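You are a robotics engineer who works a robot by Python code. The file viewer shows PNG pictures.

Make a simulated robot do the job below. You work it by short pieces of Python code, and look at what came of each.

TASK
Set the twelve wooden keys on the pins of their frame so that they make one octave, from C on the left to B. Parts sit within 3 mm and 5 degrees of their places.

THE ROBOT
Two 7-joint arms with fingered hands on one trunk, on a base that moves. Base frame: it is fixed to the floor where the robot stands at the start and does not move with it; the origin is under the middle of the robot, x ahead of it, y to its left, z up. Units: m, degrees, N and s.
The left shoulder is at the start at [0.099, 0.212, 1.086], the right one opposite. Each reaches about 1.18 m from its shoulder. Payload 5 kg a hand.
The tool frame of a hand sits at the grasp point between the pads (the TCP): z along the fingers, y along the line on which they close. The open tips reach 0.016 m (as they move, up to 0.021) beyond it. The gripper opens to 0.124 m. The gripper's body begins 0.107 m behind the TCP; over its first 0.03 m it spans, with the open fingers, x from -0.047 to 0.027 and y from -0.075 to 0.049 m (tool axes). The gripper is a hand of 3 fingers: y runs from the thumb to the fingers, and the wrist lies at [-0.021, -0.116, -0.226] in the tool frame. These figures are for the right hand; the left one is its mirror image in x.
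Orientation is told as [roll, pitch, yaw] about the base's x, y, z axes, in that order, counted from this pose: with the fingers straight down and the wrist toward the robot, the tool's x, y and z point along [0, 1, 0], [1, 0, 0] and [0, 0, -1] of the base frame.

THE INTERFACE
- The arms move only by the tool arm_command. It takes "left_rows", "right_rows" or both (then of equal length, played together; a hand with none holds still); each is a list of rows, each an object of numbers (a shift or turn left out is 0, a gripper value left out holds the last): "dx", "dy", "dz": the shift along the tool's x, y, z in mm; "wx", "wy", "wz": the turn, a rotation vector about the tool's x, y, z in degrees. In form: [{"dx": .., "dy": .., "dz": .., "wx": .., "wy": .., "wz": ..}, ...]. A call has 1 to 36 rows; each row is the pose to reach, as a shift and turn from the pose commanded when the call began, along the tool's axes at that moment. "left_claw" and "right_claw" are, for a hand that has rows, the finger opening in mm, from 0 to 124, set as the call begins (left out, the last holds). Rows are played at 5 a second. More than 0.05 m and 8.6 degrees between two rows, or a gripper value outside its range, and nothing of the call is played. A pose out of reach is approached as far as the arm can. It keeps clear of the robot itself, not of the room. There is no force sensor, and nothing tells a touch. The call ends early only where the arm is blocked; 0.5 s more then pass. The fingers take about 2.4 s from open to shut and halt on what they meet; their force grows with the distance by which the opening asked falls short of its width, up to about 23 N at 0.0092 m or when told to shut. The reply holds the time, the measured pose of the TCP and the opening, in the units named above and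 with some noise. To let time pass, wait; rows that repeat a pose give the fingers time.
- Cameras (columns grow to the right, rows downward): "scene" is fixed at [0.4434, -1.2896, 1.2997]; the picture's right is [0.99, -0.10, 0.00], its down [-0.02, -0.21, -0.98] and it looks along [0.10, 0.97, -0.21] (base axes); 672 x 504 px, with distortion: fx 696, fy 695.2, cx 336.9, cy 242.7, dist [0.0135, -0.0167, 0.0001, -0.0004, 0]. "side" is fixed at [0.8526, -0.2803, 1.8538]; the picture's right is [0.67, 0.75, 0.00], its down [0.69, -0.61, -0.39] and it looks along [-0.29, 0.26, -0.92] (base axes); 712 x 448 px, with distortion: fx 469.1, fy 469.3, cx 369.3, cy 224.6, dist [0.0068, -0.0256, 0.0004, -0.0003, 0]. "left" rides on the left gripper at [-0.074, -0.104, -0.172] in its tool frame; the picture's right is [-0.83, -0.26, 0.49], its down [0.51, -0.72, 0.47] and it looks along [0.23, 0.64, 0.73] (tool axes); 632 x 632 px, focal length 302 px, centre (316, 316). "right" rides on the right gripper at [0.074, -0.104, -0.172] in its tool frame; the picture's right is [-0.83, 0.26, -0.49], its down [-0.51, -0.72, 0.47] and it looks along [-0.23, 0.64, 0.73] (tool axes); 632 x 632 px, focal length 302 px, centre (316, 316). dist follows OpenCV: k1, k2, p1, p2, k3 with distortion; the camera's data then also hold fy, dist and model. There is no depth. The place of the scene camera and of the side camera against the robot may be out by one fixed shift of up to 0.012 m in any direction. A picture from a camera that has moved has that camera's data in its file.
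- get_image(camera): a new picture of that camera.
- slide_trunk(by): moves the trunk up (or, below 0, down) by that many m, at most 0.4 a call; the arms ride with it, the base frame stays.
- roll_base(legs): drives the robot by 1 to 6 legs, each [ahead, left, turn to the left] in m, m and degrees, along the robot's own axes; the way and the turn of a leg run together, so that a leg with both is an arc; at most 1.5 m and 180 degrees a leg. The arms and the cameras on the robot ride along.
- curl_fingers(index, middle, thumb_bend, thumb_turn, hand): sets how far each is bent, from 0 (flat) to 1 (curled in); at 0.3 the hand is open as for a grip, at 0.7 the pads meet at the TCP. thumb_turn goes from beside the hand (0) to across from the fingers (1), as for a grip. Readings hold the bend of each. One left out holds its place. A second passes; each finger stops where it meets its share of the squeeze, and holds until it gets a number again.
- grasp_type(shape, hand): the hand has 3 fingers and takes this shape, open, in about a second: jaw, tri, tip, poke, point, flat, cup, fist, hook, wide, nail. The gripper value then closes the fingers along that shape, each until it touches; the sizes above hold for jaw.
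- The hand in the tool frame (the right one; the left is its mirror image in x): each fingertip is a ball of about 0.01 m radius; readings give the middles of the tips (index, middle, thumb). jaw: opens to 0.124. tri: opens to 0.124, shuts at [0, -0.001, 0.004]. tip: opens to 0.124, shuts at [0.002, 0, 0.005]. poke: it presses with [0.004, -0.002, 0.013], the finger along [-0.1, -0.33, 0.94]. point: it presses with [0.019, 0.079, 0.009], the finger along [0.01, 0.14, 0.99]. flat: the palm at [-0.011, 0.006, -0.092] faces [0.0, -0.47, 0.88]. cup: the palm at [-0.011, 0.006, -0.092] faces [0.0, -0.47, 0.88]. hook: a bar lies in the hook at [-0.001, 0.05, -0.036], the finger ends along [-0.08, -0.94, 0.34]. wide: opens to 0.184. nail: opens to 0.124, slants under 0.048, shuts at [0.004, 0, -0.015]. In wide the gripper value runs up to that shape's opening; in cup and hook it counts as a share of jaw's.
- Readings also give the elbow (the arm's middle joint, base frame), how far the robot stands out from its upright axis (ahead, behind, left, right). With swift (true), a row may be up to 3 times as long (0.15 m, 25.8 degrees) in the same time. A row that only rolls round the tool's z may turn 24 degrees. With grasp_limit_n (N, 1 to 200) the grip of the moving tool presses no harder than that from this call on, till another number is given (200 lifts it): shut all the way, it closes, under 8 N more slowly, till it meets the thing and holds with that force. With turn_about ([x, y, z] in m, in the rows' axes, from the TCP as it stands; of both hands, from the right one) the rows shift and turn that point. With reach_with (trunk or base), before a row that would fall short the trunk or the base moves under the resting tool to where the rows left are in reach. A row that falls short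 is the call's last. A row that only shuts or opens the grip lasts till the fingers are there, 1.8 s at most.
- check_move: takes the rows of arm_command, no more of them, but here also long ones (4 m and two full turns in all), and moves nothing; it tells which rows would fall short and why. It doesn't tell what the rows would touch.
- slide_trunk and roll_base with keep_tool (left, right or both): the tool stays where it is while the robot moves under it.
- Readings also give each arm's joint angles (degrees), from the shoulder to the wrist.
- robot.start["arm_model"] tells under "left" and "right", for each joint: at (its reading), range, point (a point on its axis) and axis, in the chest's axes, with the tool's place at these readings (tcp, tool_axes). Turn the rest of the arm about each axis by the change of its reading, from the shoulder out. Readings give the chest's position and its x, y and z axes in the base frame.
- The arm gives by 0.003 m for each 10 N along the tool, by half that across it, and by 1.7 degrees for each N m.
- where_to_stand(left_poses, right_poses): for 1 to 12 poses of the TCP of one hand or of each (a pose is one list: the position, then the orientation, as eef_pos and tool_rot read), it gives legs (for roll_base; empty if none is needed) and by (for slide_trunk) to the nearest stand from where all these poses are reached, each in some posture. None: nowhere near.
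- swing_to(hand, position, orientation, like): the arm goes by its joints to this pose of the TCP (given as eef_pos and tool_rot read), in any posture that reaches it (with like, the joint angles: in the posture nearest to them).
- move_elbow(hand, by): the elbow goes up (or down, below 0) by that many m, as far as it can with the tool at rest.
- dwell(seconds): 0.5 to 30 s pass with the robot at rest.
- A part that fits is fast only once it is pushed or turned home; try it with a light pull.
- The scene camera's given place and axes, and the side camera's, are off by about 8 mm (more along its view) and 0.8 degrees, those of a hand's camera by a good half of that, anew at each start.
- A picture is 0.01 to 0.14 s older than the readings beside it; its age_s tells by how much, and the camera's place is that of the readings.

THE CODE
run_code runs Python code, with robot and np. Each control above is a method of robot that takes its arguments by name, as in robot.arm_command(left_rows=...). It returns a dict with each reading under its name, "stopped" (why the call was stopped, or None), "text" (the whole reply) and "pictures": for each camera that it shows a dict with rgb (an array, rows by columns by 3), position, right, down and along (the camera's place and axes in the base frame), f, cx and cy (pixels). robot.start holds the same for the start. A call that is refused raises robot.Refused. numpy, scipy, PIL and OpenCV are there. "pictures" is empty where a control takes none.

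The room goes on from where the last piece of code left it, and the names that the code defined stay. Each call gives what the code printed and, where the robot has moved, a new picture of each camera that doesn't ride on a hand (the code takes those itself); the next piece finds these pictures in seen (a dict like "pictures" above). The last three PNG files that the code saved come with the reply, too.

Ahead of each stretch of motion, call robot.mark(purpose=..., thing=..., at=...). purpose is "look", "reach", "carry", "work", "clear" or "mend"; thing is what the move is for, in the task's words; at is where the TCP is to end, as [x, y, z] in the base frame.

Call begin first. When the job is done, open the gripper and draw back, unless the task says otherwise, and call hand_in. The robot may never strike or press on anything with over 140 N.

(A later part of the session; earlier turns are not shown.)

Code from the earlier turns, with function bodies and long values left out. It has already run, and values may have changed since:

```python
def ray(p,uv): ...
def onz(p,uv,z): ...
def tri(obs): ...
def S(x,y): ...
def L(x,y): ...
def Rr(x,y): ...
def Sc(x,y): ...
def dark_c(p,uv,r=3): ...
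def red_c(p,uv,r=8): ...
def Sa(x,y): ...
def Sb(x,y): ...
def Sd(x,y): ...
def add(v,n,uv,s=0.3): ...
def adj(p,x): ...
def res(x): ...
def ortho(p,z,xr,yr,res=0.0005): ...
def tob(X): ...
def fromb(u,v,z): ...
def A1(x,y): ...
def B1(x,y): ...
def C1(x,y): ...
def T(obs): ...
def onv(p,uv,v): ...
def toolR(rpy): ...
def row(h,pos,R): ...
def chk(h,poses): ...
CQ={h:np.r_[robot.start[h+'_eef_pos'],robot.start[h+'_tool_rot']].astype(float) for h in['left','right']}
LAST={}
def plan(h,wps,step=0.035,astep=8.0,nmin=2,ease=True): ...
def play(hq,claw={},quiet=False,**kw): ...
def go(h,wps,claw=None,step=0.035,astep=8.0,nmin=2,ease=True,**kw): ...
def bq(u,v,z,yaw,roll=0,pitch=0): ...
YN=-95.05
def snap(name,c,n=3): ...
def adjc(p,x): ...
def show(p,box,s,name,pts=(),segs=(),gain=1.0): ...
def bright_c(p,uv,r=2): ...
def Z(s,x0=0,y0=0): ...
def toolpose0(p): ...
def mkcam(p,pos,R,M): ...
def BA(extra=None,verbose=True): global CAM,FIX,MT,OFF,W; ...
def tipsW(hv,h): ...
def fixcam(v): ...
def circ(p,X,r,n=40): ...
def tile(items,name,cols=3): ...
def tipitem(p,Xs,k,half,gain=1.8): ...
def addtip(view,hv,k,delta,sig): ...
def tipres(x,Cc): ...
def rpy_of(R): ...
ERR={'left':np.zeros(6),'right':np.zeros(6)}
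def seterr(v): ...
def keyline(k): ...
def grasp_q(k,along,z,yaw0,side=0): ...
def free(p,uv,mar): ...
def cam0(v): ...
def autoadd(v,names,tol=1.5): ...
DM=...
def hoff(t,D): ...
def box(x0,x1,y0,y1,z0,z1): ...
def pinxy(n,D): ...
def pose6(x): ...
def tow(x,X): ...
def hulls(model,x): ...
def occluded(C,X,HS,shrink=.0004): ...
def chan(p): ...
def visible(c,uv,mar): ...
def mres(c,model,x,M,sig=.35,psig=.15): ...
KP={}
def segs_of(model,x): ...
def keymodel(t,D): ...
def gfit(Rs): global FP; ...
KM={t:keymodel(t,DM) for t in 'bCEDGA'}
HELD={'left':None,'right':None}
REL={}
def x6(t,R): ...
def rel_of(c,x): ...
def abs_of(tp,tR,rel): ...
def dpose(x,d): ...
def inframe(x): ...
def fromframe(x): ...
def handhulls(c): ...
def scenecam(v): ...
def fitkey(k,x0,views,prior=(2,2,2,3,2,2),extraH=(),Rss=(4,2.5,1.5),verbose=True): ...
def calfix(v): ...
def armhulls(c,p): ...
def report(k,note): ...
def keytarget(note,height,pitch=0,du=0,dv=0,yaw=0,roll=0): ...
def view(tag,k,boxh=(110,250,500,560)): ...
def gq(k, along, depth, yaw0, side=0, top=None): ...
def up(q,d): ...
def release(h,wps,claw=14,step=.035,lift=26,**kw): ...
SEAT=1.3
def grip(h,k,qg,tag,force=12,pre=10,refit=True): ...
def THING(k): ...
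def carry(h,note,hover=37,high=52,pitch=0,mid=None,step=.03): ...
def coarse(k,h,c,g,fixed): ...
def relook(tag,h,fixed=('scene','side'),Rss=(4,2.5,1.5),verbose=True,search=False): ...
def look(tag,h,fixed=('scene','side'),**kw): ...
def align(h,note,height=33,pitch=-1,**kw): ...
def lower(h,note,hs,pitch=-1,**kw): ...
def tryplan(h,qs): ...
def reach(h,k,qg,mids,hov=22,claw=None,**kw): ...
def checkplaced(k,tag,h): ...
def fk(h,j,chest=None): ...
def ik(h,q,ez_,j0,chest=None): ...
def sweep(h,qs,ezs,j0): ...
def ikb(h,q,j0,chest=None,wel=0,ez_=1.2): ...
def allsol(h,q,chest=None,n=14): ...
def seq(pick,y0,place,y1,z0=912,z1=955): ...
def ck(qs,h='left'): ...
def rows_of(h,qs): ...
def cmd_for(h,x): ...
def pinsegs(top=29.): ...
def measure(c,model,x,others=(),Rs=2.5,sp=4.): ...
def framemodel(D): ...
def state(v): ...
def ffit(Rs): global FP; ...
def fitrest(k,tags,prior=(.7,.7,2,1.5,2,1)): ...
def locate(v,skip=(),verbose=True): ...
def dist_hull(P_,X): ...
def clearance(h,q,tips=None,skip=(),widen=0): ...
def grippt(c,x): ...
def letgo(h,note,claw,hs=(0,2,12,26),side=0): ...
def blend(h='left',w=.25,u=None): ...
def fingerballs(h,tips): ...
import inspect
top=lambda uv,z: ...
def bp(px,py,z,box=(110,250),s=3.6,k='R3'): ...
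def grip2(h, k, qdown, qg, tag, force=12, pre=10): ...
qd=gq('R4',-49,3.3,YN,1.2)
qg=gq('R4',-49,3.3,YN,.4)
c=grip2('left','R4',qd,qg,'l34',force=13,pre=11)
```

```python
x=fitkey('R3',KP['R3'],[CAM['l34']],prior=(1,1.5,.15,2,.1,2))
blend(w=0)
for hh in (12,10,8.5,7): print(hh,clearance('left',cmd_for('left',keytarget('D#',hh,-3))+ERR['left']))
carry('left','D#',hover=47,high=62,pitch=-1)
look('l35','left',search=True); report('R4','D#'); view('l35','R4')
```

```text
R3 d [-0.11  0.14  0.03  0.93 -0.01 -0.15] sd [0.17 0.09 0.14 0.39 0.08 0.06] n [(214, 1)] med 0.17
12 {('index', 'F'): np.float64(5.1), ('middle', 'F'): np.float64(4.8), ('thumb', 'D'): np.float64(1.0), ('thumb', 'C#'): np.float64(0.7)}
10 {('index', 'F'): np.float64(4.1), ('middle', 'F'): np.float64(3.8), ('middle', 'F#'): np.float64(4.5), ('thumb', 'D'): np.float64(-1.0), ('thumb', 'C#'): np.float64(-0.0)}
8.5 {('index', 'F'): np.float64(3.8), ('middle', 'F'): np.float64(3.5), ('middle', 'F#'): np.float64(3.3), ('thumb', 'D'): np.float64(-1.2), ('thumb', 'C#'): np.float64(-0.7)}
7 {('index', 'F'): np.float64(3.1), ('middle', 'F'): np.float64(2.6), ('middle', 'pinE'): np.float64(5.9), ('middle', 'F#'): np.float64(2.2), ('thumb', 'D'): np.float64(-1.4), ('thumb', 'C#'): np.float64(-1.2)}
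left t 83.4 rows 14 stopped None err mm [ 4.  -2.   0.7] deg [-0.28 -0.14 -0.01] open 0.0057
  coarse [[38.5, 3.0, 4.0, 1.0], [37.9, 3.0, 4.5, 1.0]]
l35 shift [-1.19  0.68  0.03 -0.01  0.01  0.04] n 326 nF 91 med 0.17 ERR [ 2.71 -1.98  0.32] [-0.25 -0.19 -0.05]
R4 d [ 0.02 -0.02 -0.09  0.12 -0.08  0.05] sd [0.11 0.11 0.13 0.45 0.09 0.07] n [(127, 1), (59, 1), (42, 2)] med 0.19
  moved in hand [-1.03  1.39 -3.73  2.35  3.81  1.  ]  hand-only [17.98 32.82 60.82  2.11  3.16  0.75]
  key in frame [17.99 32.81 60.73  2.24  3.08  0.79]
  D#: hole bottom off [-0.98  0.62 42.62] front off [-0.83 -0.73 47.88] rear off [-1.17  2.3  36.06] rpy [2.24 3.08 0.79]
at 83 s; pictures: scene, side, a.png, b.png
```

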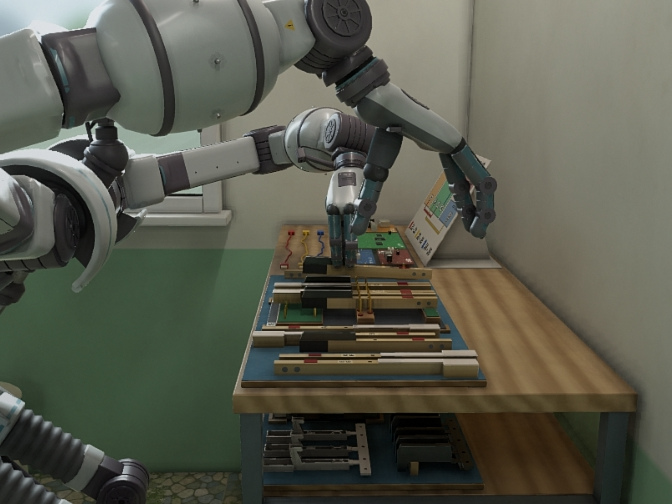

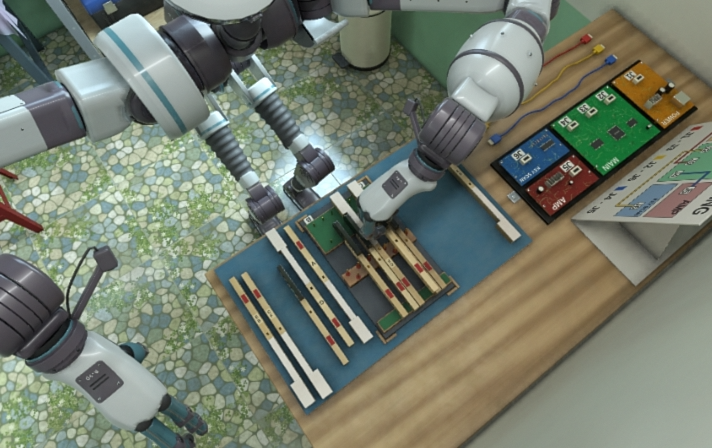

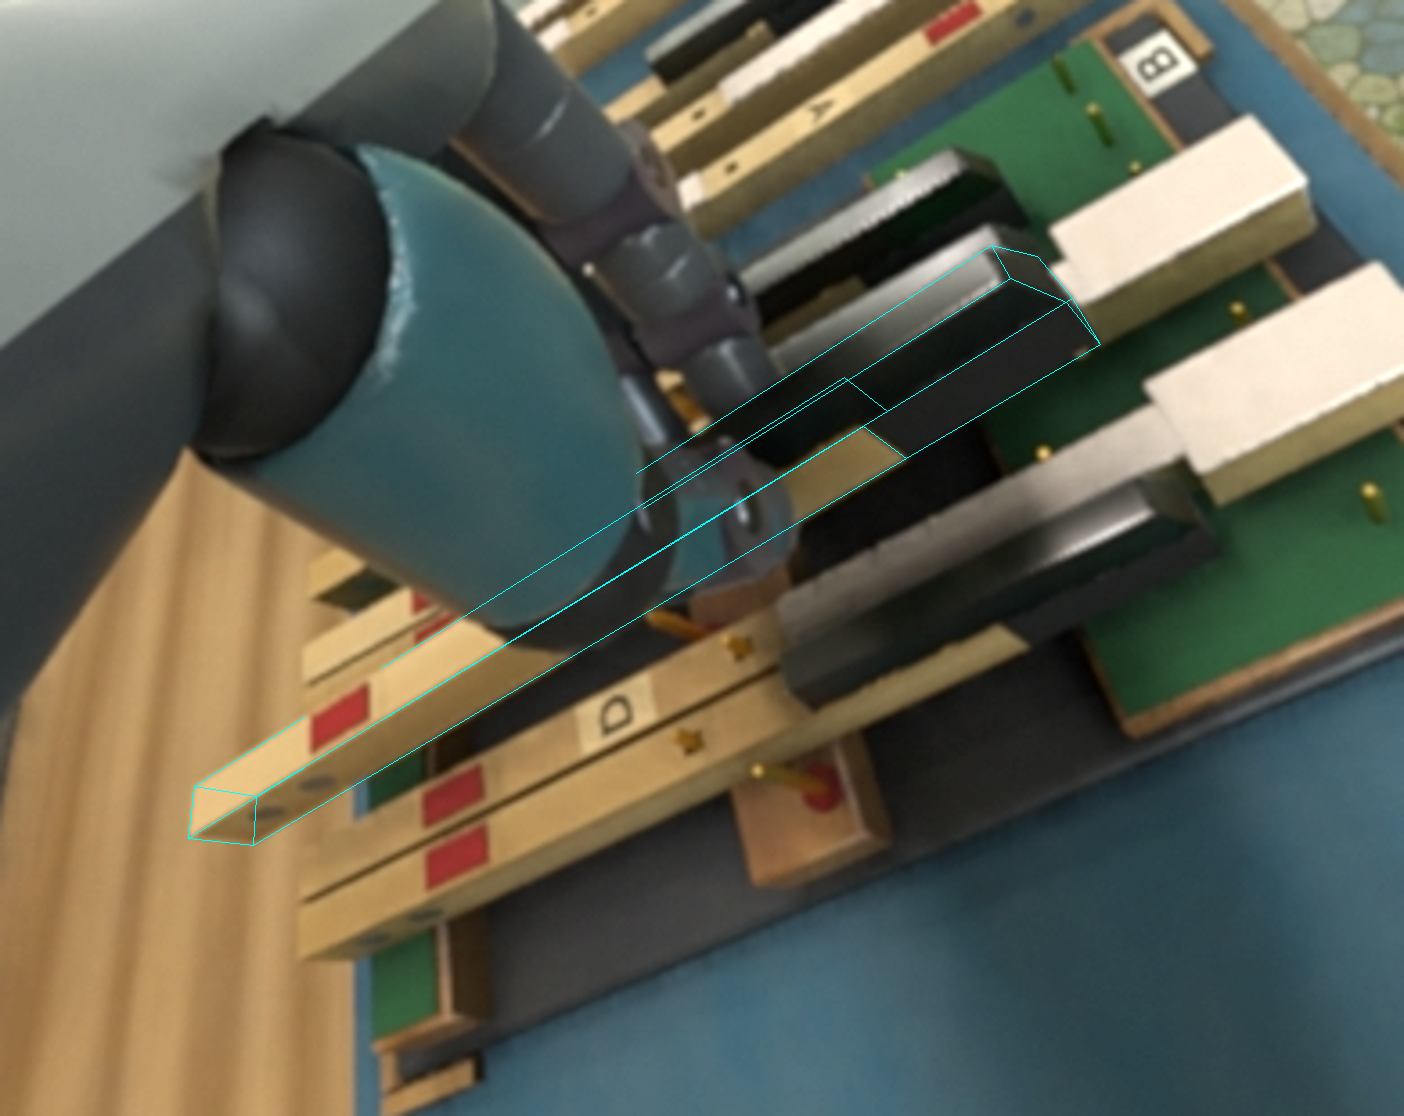

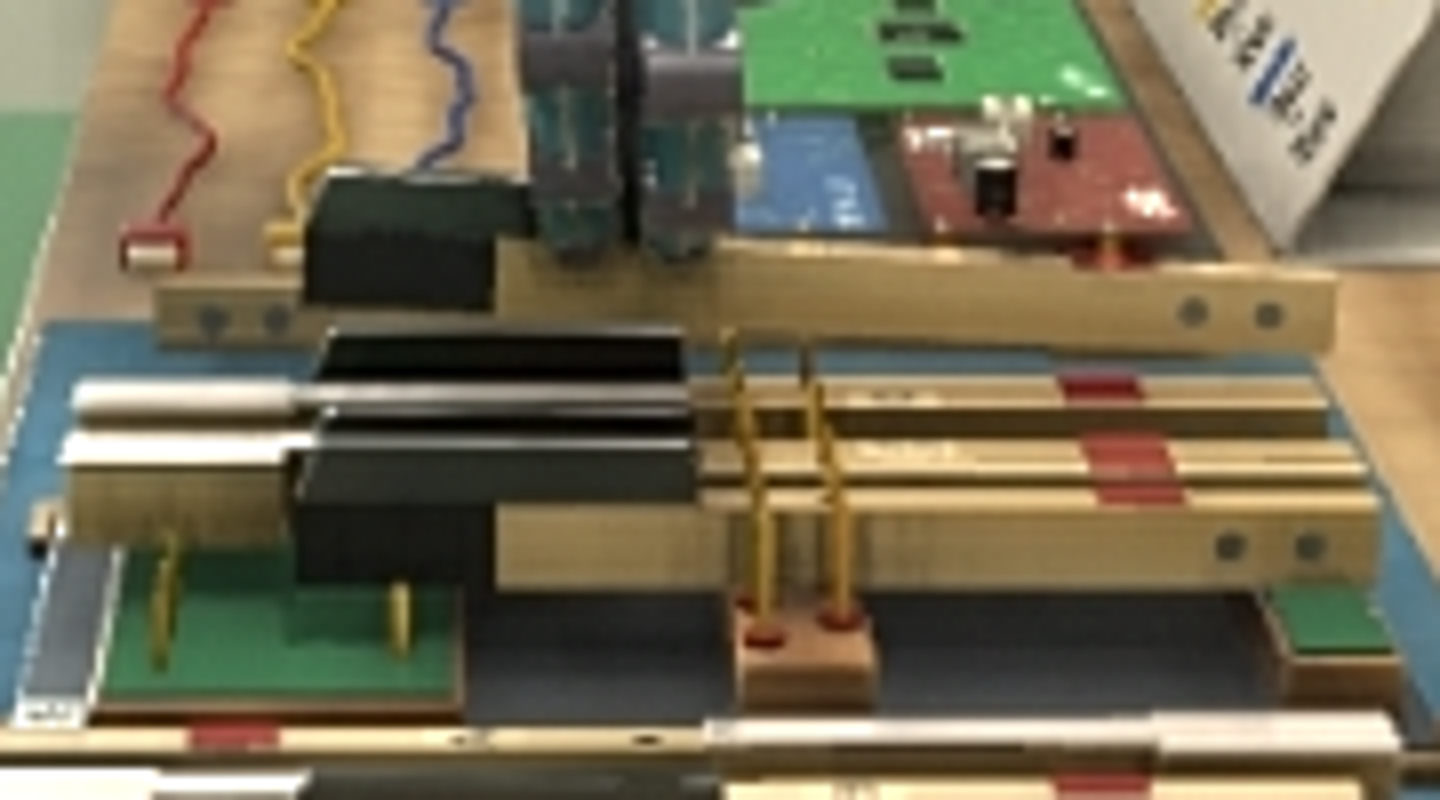

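```python
blend(w=.3)
robot.mark(purpose='carry',thing=THING('R4'),at=cmd_for('left',keytarget('D#',9,-3))[:3].tolist())
lower('left','D#',(41,36.5,33,30.5,28,24.5,21),pitch=(1,-.5,-1,-1,-1,-1.3,-1.5),du=.3)
look('l36','left'); report('R4','D#'); view('l36','R4')
```

```text
left t 85.8 rows 7 stopped None err mm [ 0.5 -1.1  0.5] deg [-0.2  0.1  0.4] open 0.0057
l36 shift [ 0.33  0.54  0.01 -0.11  0.01 -0.04] n 322 nF 93 med 0.19 ERR [ 1.43 -0.67  1.17] [-0.19  0.06  0.27]
R4 d [-0.01 -0.11 -0.38  0.87 -0.16  0.02] sd [0.16 0.12 0.18 0.56 0.13 0.09] n [(104, 1), (59, 2), (41, 2)] med 0.27
  moved in hand [ 0.19 -0.08 -0.21 -1.07  0.3   0.04]  hand-only [17.35 33.41 39.75 -1.75 -0.91  0.18]
  key in frame [17.35 33.28 39.37 -0.88 -1.06  0.2 ]
  D#: hole bottom off [-0.3   0.11 21.22] front off [-0.28 -0.23 19.41] rear off [-0.32  0.55 23.49] rpy [-0.88 -1.06  0.2 ]
at 86 s; pictures: scene, side, a.png, b.png
```

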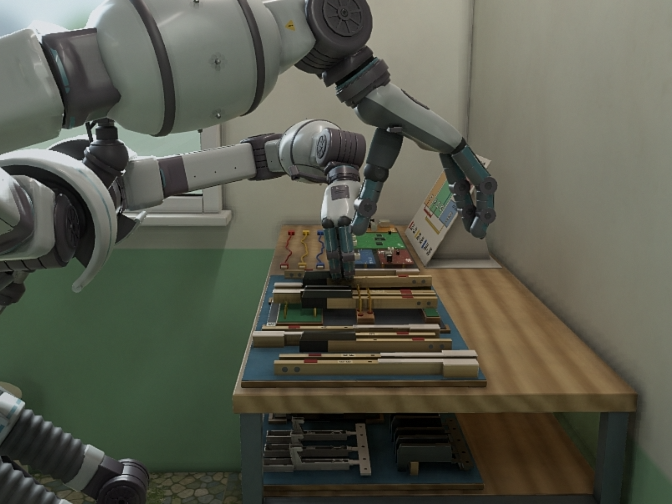

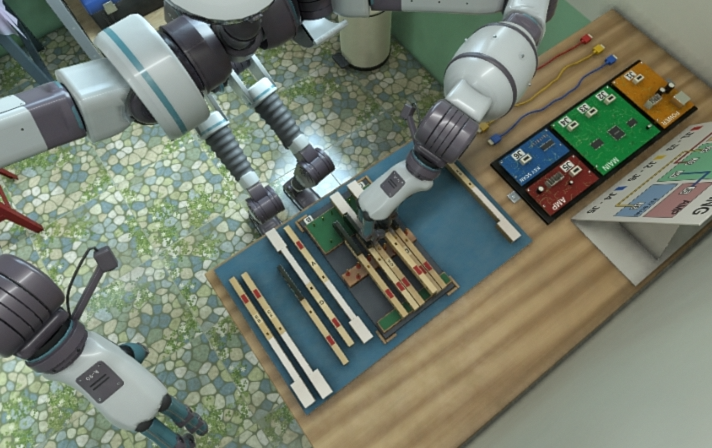

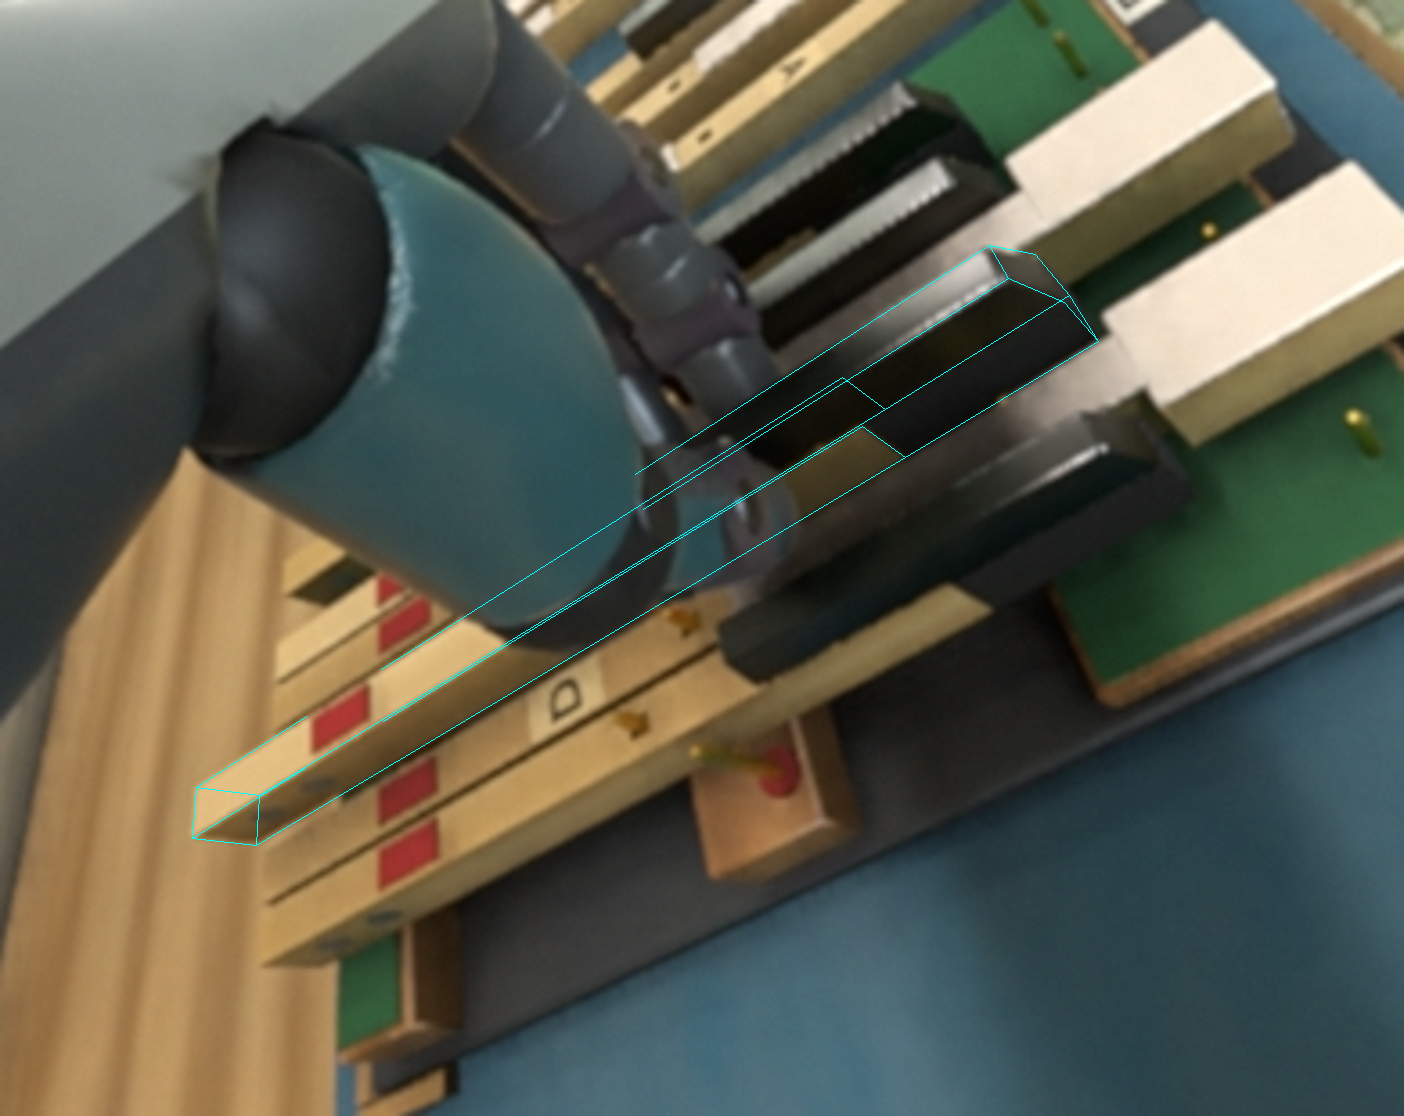

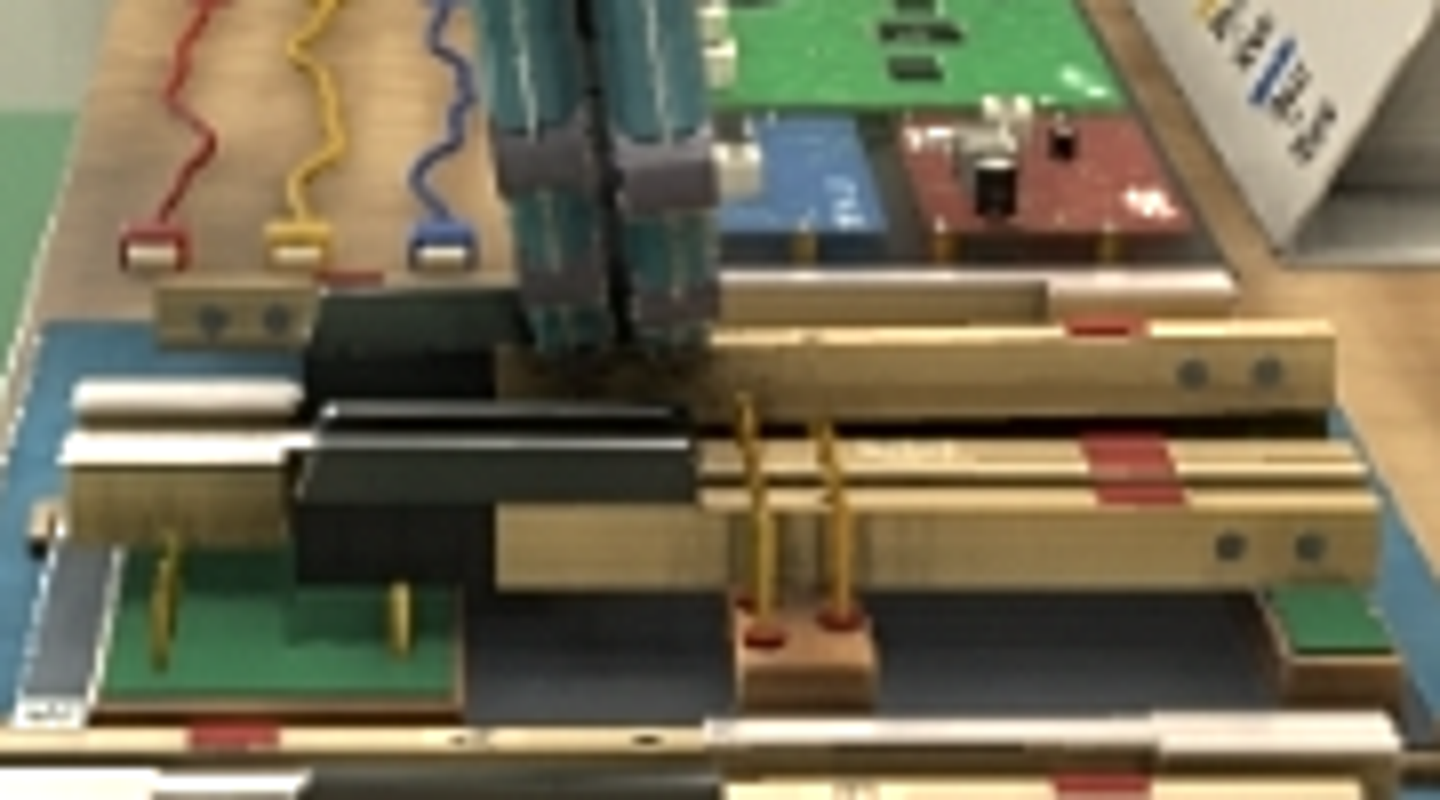

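```python
for hh,p_ in ((12,-3.5),(11,-3.7),(10,-3.5),(9,-3.2),(8,-3)): print(hh,clearance('left',cmd_for('left',keytarget('D#',hh,p_))+ERR['left']))
for hh,p_ in ((12,-3.5),(11,-3.7),(10,-3.5),(9,-3.2),(8,-3)): 
    q=cmd_for('left',keytarget('D#',hh,p_))+ERR['left']; R=toolR(q[3:]); t=np.array(LAST['left_fingertips'][2])*1000+[0,-2.2,11.6+1.2]; X=q[:3]*1000+R@t
    tt,RR=pose6(KP['L3']); print(hh,'nail over D',(RR.T@(X-tt)).round(1))
print(DM)
```

```text
12 {('index', 'F'): np.float64(4.6), ('middle', 'F'): np.float64(5.9), ('thumb', 'D'): np.float64(0.6), ('thumb', 'C#'): np.float64(0.9)}
11 {('index', 'F'): np.float64(4.1), ('middle', 'F'): np.float64(5.1), ('thumb', 'D'): np.float64(-0.6), ('thumb', 'C#'): np.float64(0.4)}
10 {('index', 'F'): np.float64(3.9), ('middle', 'F'): np.float64(4.5), ('thumb', 'D'): np.float64(-1.2), ('thumb', 'C#'): np.float64(-0.0)}
9 {('index', 'F'): np.float64(3.8), ('middle', 'F'): np.float64(4.1), ('middle', 'F#'): np.float64(5.8), ('thumb', 'D'): np.float64(-1.2), ('thumb', 'C#'): np.float64(-0.3)}
8 {('index', 'F'): np.float64(3.6), ('middle', 'F'): np.float64(3.7), ('middle', 'F#'): np.float64(5.1), ('thumb', 'D'): np.float64(-1.2), ('thumb', 'C#'): np.float64(-0.7)}
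12 nail over D [-30.3   1.1   2.7]
11 nail over D [-30.3   1.1   1.5]
10 nail over D [-30.3   1.1   0.7]
9 nail over D [-30.2   1.1  -0.1]
8 nail over D [-30.2   1.1  -0.9]
{'H': np.float64(18.14877559769101), 'bw': np.float64(12.263403002526491), 'br': np.float64(124.21043730331677), 'bf': np.float64(-121.26260833624133), 'bb': np.float64(-31.49815388896239), 'bp': np.float64(-76.26814719836577), 'bt': 8.3, 'bh': 12.7, 'btf': np.float64(-116.27428551482292), 'bred': np.float64(70.07093099347952), 'ww': 12.7, 'wr': np.float64(142.0115794911054), 'wf': np.float64(-159.50789161735773), 'wh': np.float64(-107.64022864363481), 'wt': np.float64(-11.84224289283877), 'wz': np.float64(1.5007396616749034), 'hw': np.float64(22.86344834766668), 'wred': np.float64(88.0173752623003), 'rz': np.float64(0.7433246817693853), 'oC': np.float64(-5.036781872628465), 'oG': np.float64(-1.5371080653628046), 'wC': np.float64(12.971791160725228), 'wD': np.float64(12.633553318278134), 'wG': np.float64(13.560187427192966)}
at 86 s; pictures: none, as the robot has not moved
```

```python
lower('left','D#',(17.5,14.5,12.2,11),pitch=(-2.3,-3.2,-3.8,-4.0),du=.6)
look('l37','left'); report('R4','D#'); view('l37','R4')
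```

```text
left t 87.0 rows 4 stopped None err mm [ 1.1 -0.3  1.6] deg [ 0.07 -0.03  0.01] open 0.0057
l37 shift [ 0.33 -0.43  0.35 -0.01  0.   -0.01] n 325 nF 98 med 0.21 ERR [ 1.43 -1.33  1.99] [ 0.02 -0.05  0.03]
R4 d [ 0.28 -0.04 -0.32  1.77 -0.04 -0.06] sd [0.17 0.14 0.18 0.93 0.13 0.1 ] n [(68, 1), (45, 1), (28, 0)] med 0.23
  moved in hand [0.17 0.13 0.07 0.05 0.05 0.26]  hand-only [17.25 32.21 30.49 -1.86 -4.11  0.1 ]
  key in frame [17.55 32.15 30.19 -0.08 -4.15  0.04]
  D#: hole bottom off [ 0.88 -0.76 12.09] front off [ 1.14 -0.84  5.02] rear off [ 0.56 -0.67 20.92] rpy [-0.08 -4.15  0.04]
at 87 s; pictures: scene, side, a.png, b.png
```

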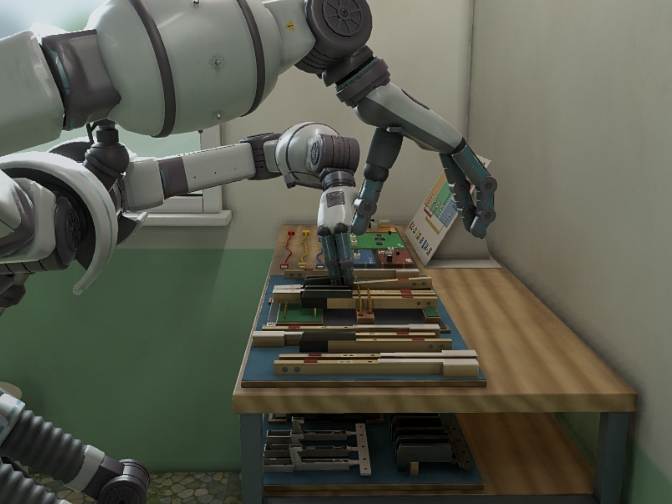

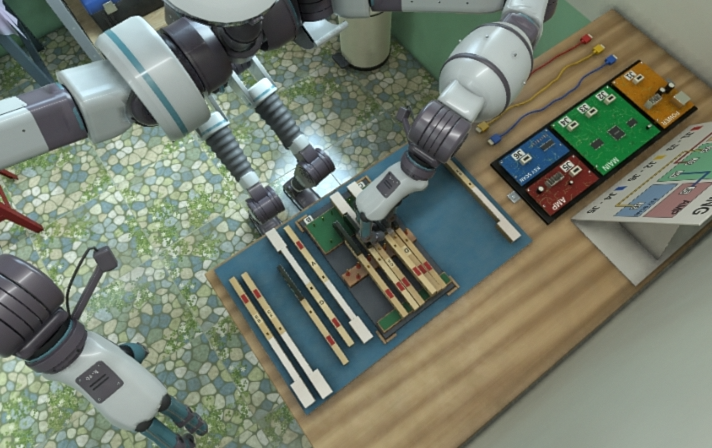

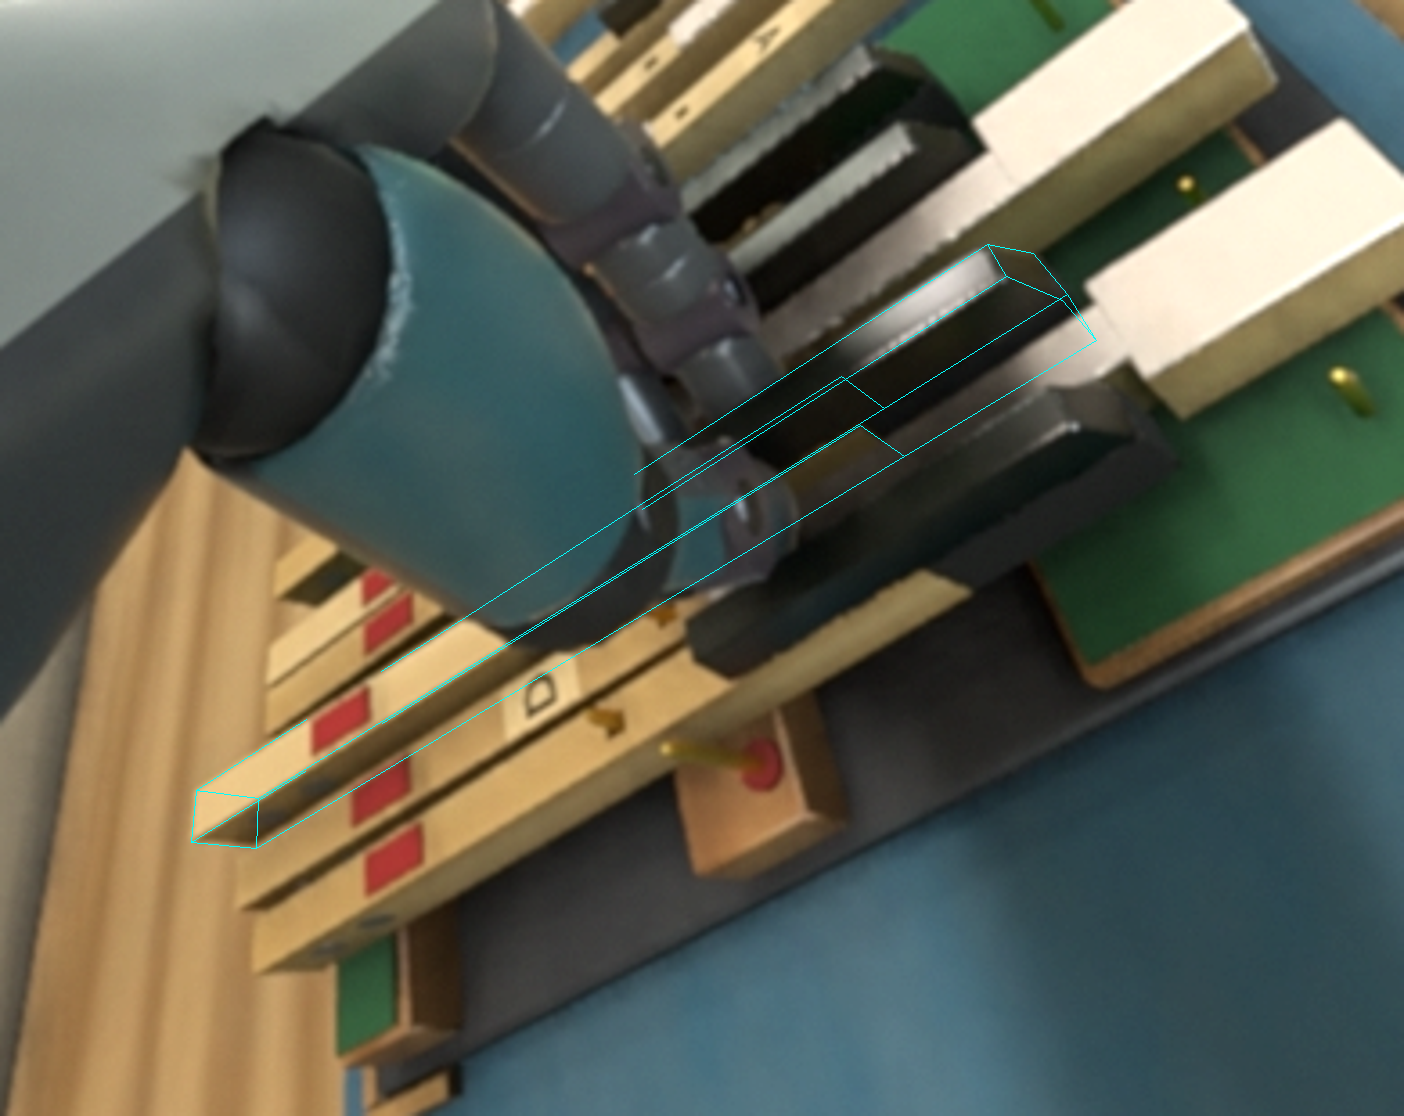

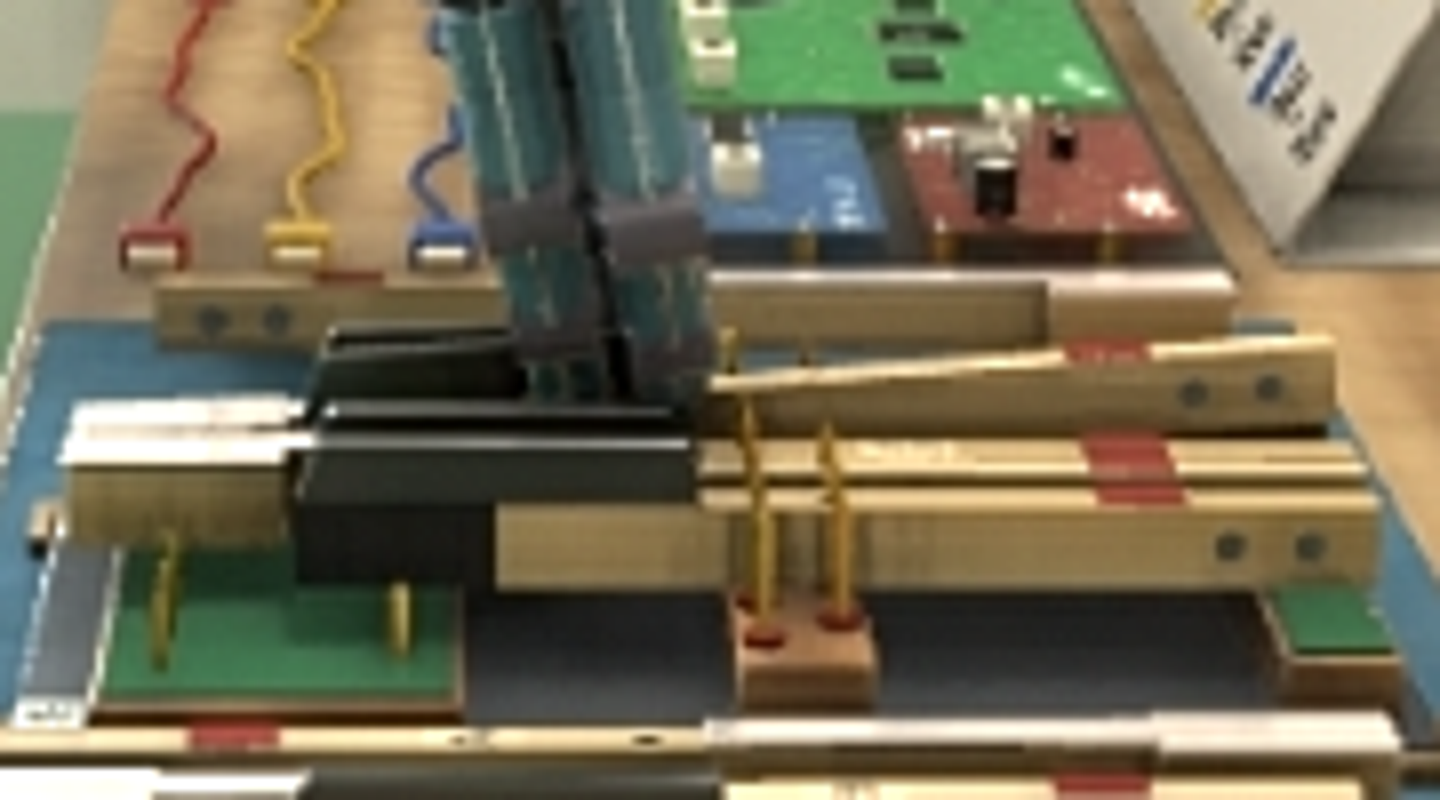

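```python
letgo('left','D#',13,hs=(.8,3,12,24),side=-1)
blend(w=0,u=-31)
qg=gq('R3',-49,2.8,YN,1.0)
u0,v0,z0=tob(CQ['left'][:3])[0]; print(u0,v0,z0, tob(qg[:3]))
reach('left','R3',qg,[bq(-30,v0-35,z0+8,YN),bq(-31,-165,972,YN)],hov=20,claw=12.5)
look('l38','left'); fitrest('R4',['l38']); 
KP['R3']=fitkey('R3',KP['R3'],[CAM['l38']],prior=(1,1.5,.15,2,.1,2))
view('l38','R3')
for al,d,s in ((-49,2.8,1),(-49,3.5,1),(-48,3.5,1.2),(-49,4.5,1.2)): print(al,d,s,clearance('left',gq('R3',al,d,YN,s)))
```

```text
left t 88.2 rows 4 stopped None err mm [ 3.1 -2.1  0.2] deg [ 0.17 -0.03  0.01] open 0.0119
-35.13255251392652 31.693953609974887 979.555490638538 [[ -31.2434 -183.5107  925.9732]]
left t 90.4 rows 9 stopped None err mm [ 2.5 -1.8 -0.4] deg [0.03 0.2  0.24] open 0.0119
  tips [[-0.0091, 0.0165, 0.0049], [0.0149, 0.0152, 0.0048], [0.0001, -0.0167, 0.0037]] joints [135.9, 17.1, -90.9, 105.6, 104.4, -53.0, -7.8] elbow [0.5586, 0.3191, 1.1706]
l38 shift [-0.1   0.56  0.12 -0.1  -0.01  0.03] n 726 nF 117 med 0.24 ERR [ 2.39 -1.17  0.08] [0.07 0.19 0.24]
R4 d [-0.6  -0.63  4.22  0.08  1.92  1.14] sd [0.42 0.43 0.37 1.26 0.36 0.36] n [(0, 0), (22, 1), (20, 1)] med 0.37
  D#: hole bottom off [-1.21 -0.61  5.53] front off [-1.13 -2.55  8.8 ] rear off [-1.3   1.81  1.44] rpy [0.1  1.92 1.14]
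R3 d [-0.11  0.29 -0.01  0.35 -0.   -0.19] sd [0.2  0.13 0.14 0.63 0.09 0.07] n [(111, 1)] med 0.12
-49 2.8 1 {('index', 'R3'): np.float64(3.7), ('middle', 'R3'): np.float64(2.2), ('thumb', 'R2'): np.float64(-0.6), ('thumb', 'R3'): np.float64(0.6)}
-49 3.5 1 {('index', 'R3'): np.float64(3.6), ('middle', 'R3'): np.float64(2.1), ('thumb', 'R2'): np.float64(-0.8), ('thumb', 'R3'): np.float64(0.5)}
-48 3.5 1.2 {('index', 'R3'): np.float64(3.8), ('middle', 'R3'): np.float64(2.3), ('thumb', 'R2'): np.float64(-0.6), ('thumb', 'R3'): np.float64(0.3)}
-49 4.5 1.2 {('index', 'R3'): np.float64(3.7), ('middle', 'R3'): np.float64(2.1), ('thumb', 'R2'): np.float64(-0.6), ('thumb', 'R3'): np.float64(0.1)}
at 90 s; pictures: scene, side, a.png, b.png
```

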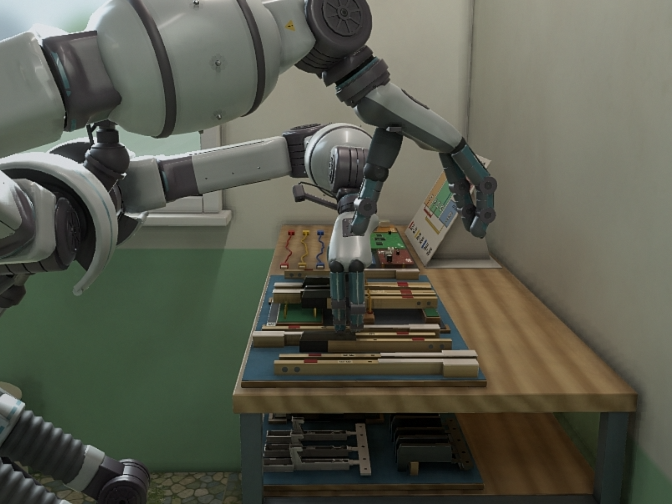

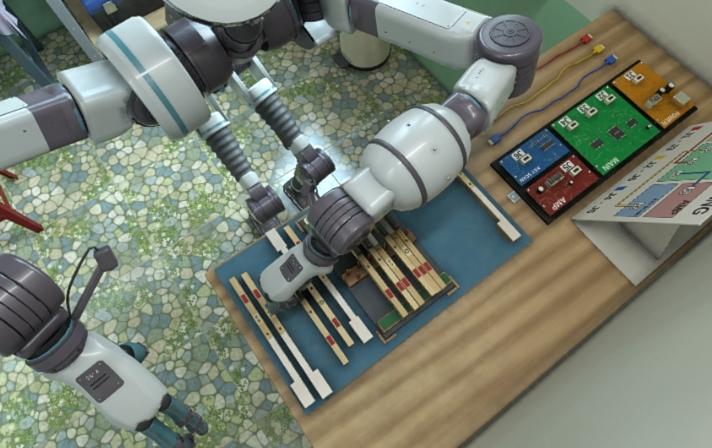

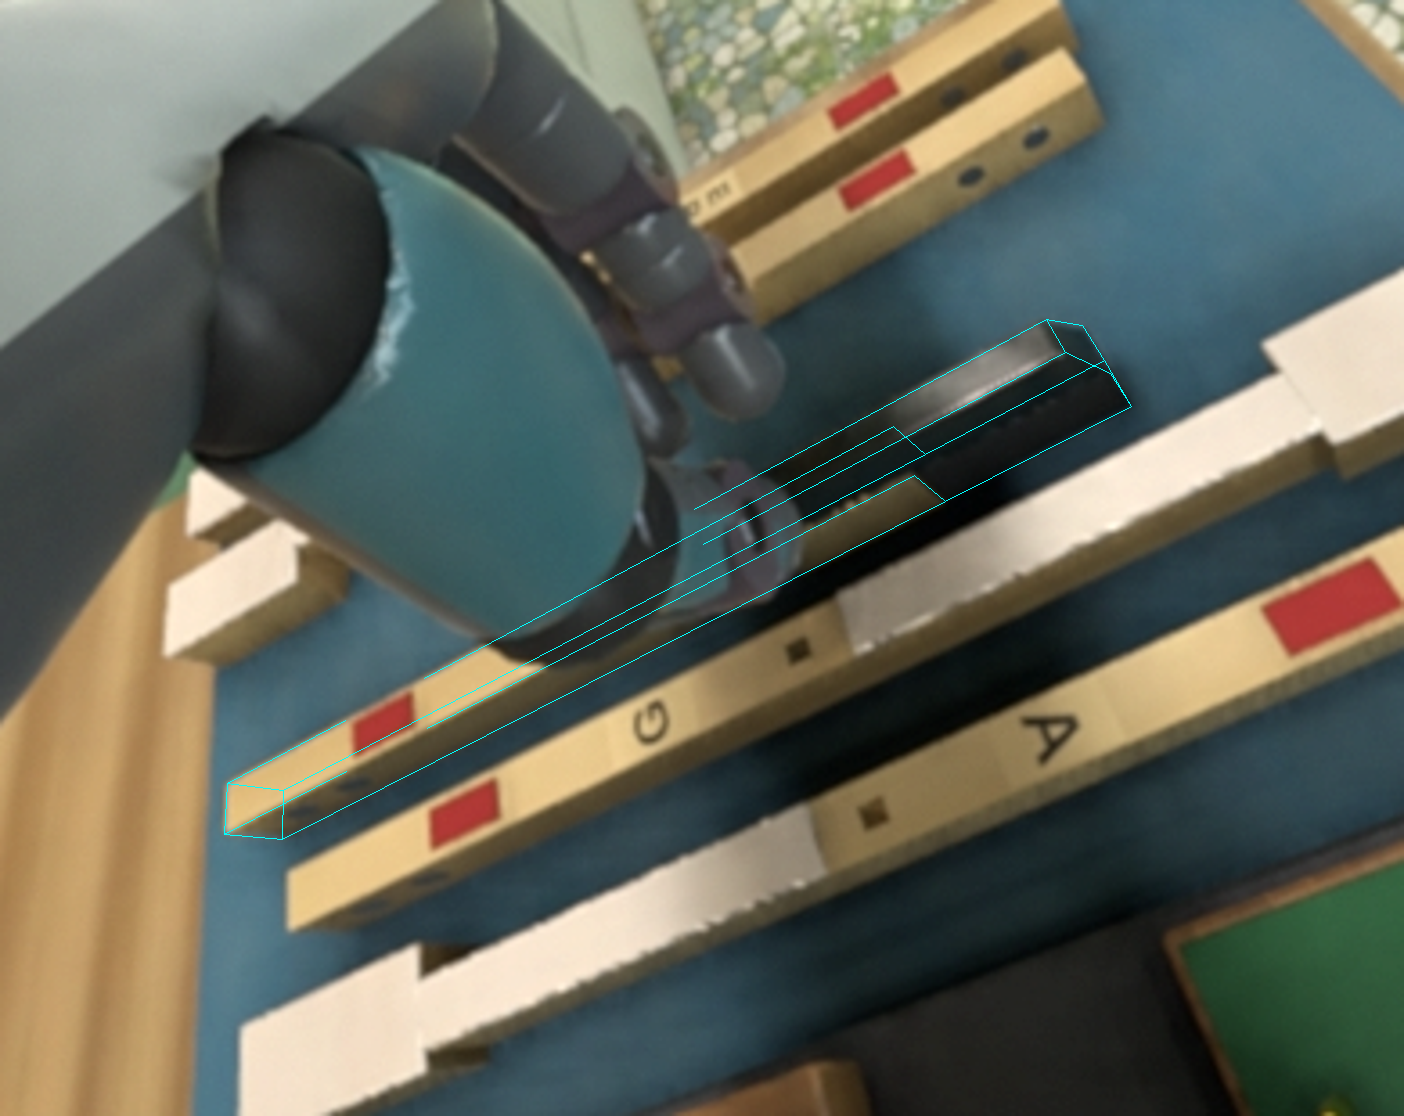

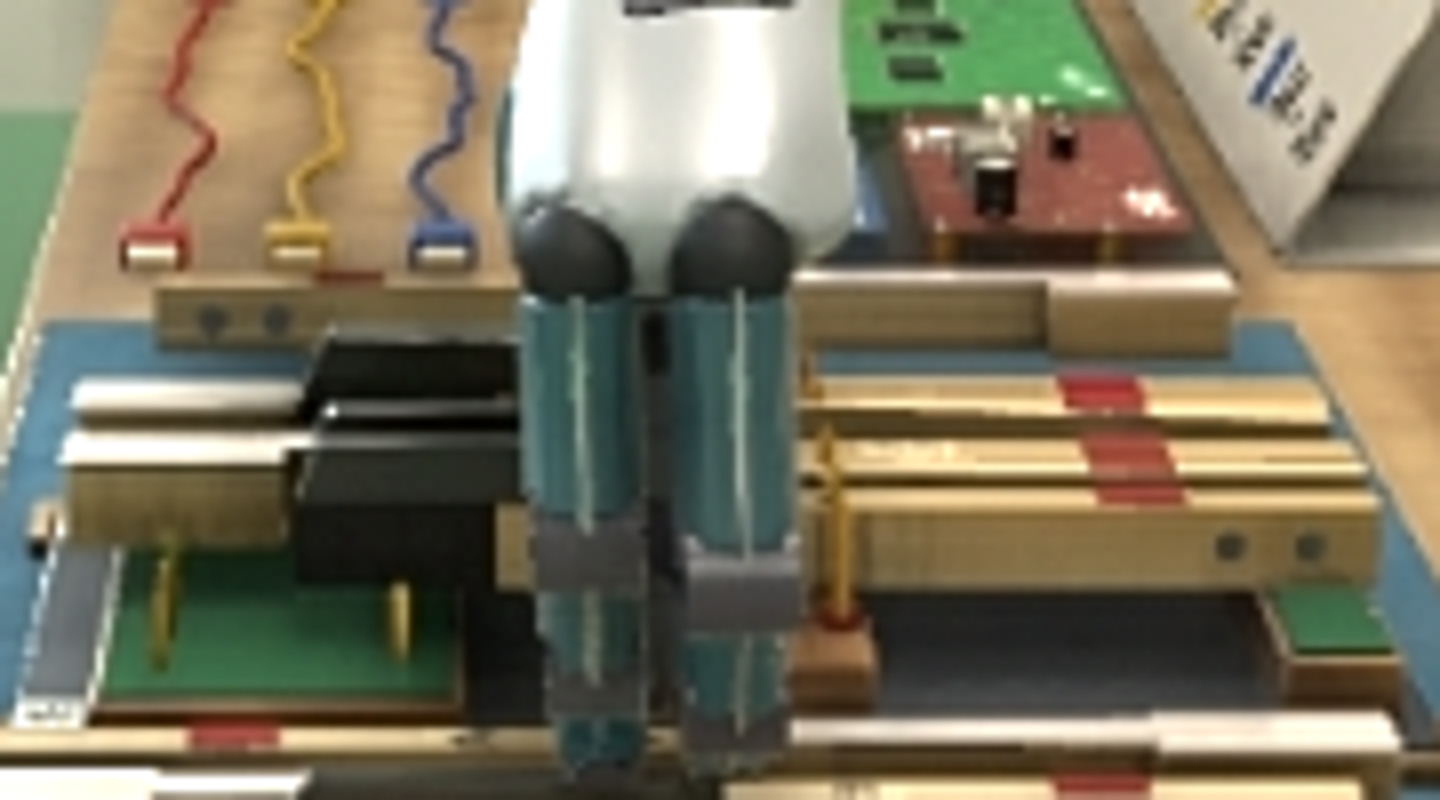

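```python
xs=keytarget('D#',SEAT)
cs=scenecam('l38scene'); cd=scenecam('l38side')
show(cs,(295,268,345,298),24,'a.png',gain=2.4,segs=segs_of(KM['b'],xs)[8:10]+segs_of(KM['b'],KP['L6'])[8:10]+segs_of(KM['b'],xs)[18:20])
show(cs,(295,268,345,298),24,'b.png',gain=2.4)
show(cs,(360,268,440,308),16,'c.png',gain=1.4,segs=segs_of(KM['b'],xs))
```

```text
at 90 s; pictures: a.png, b.png, c.png
```

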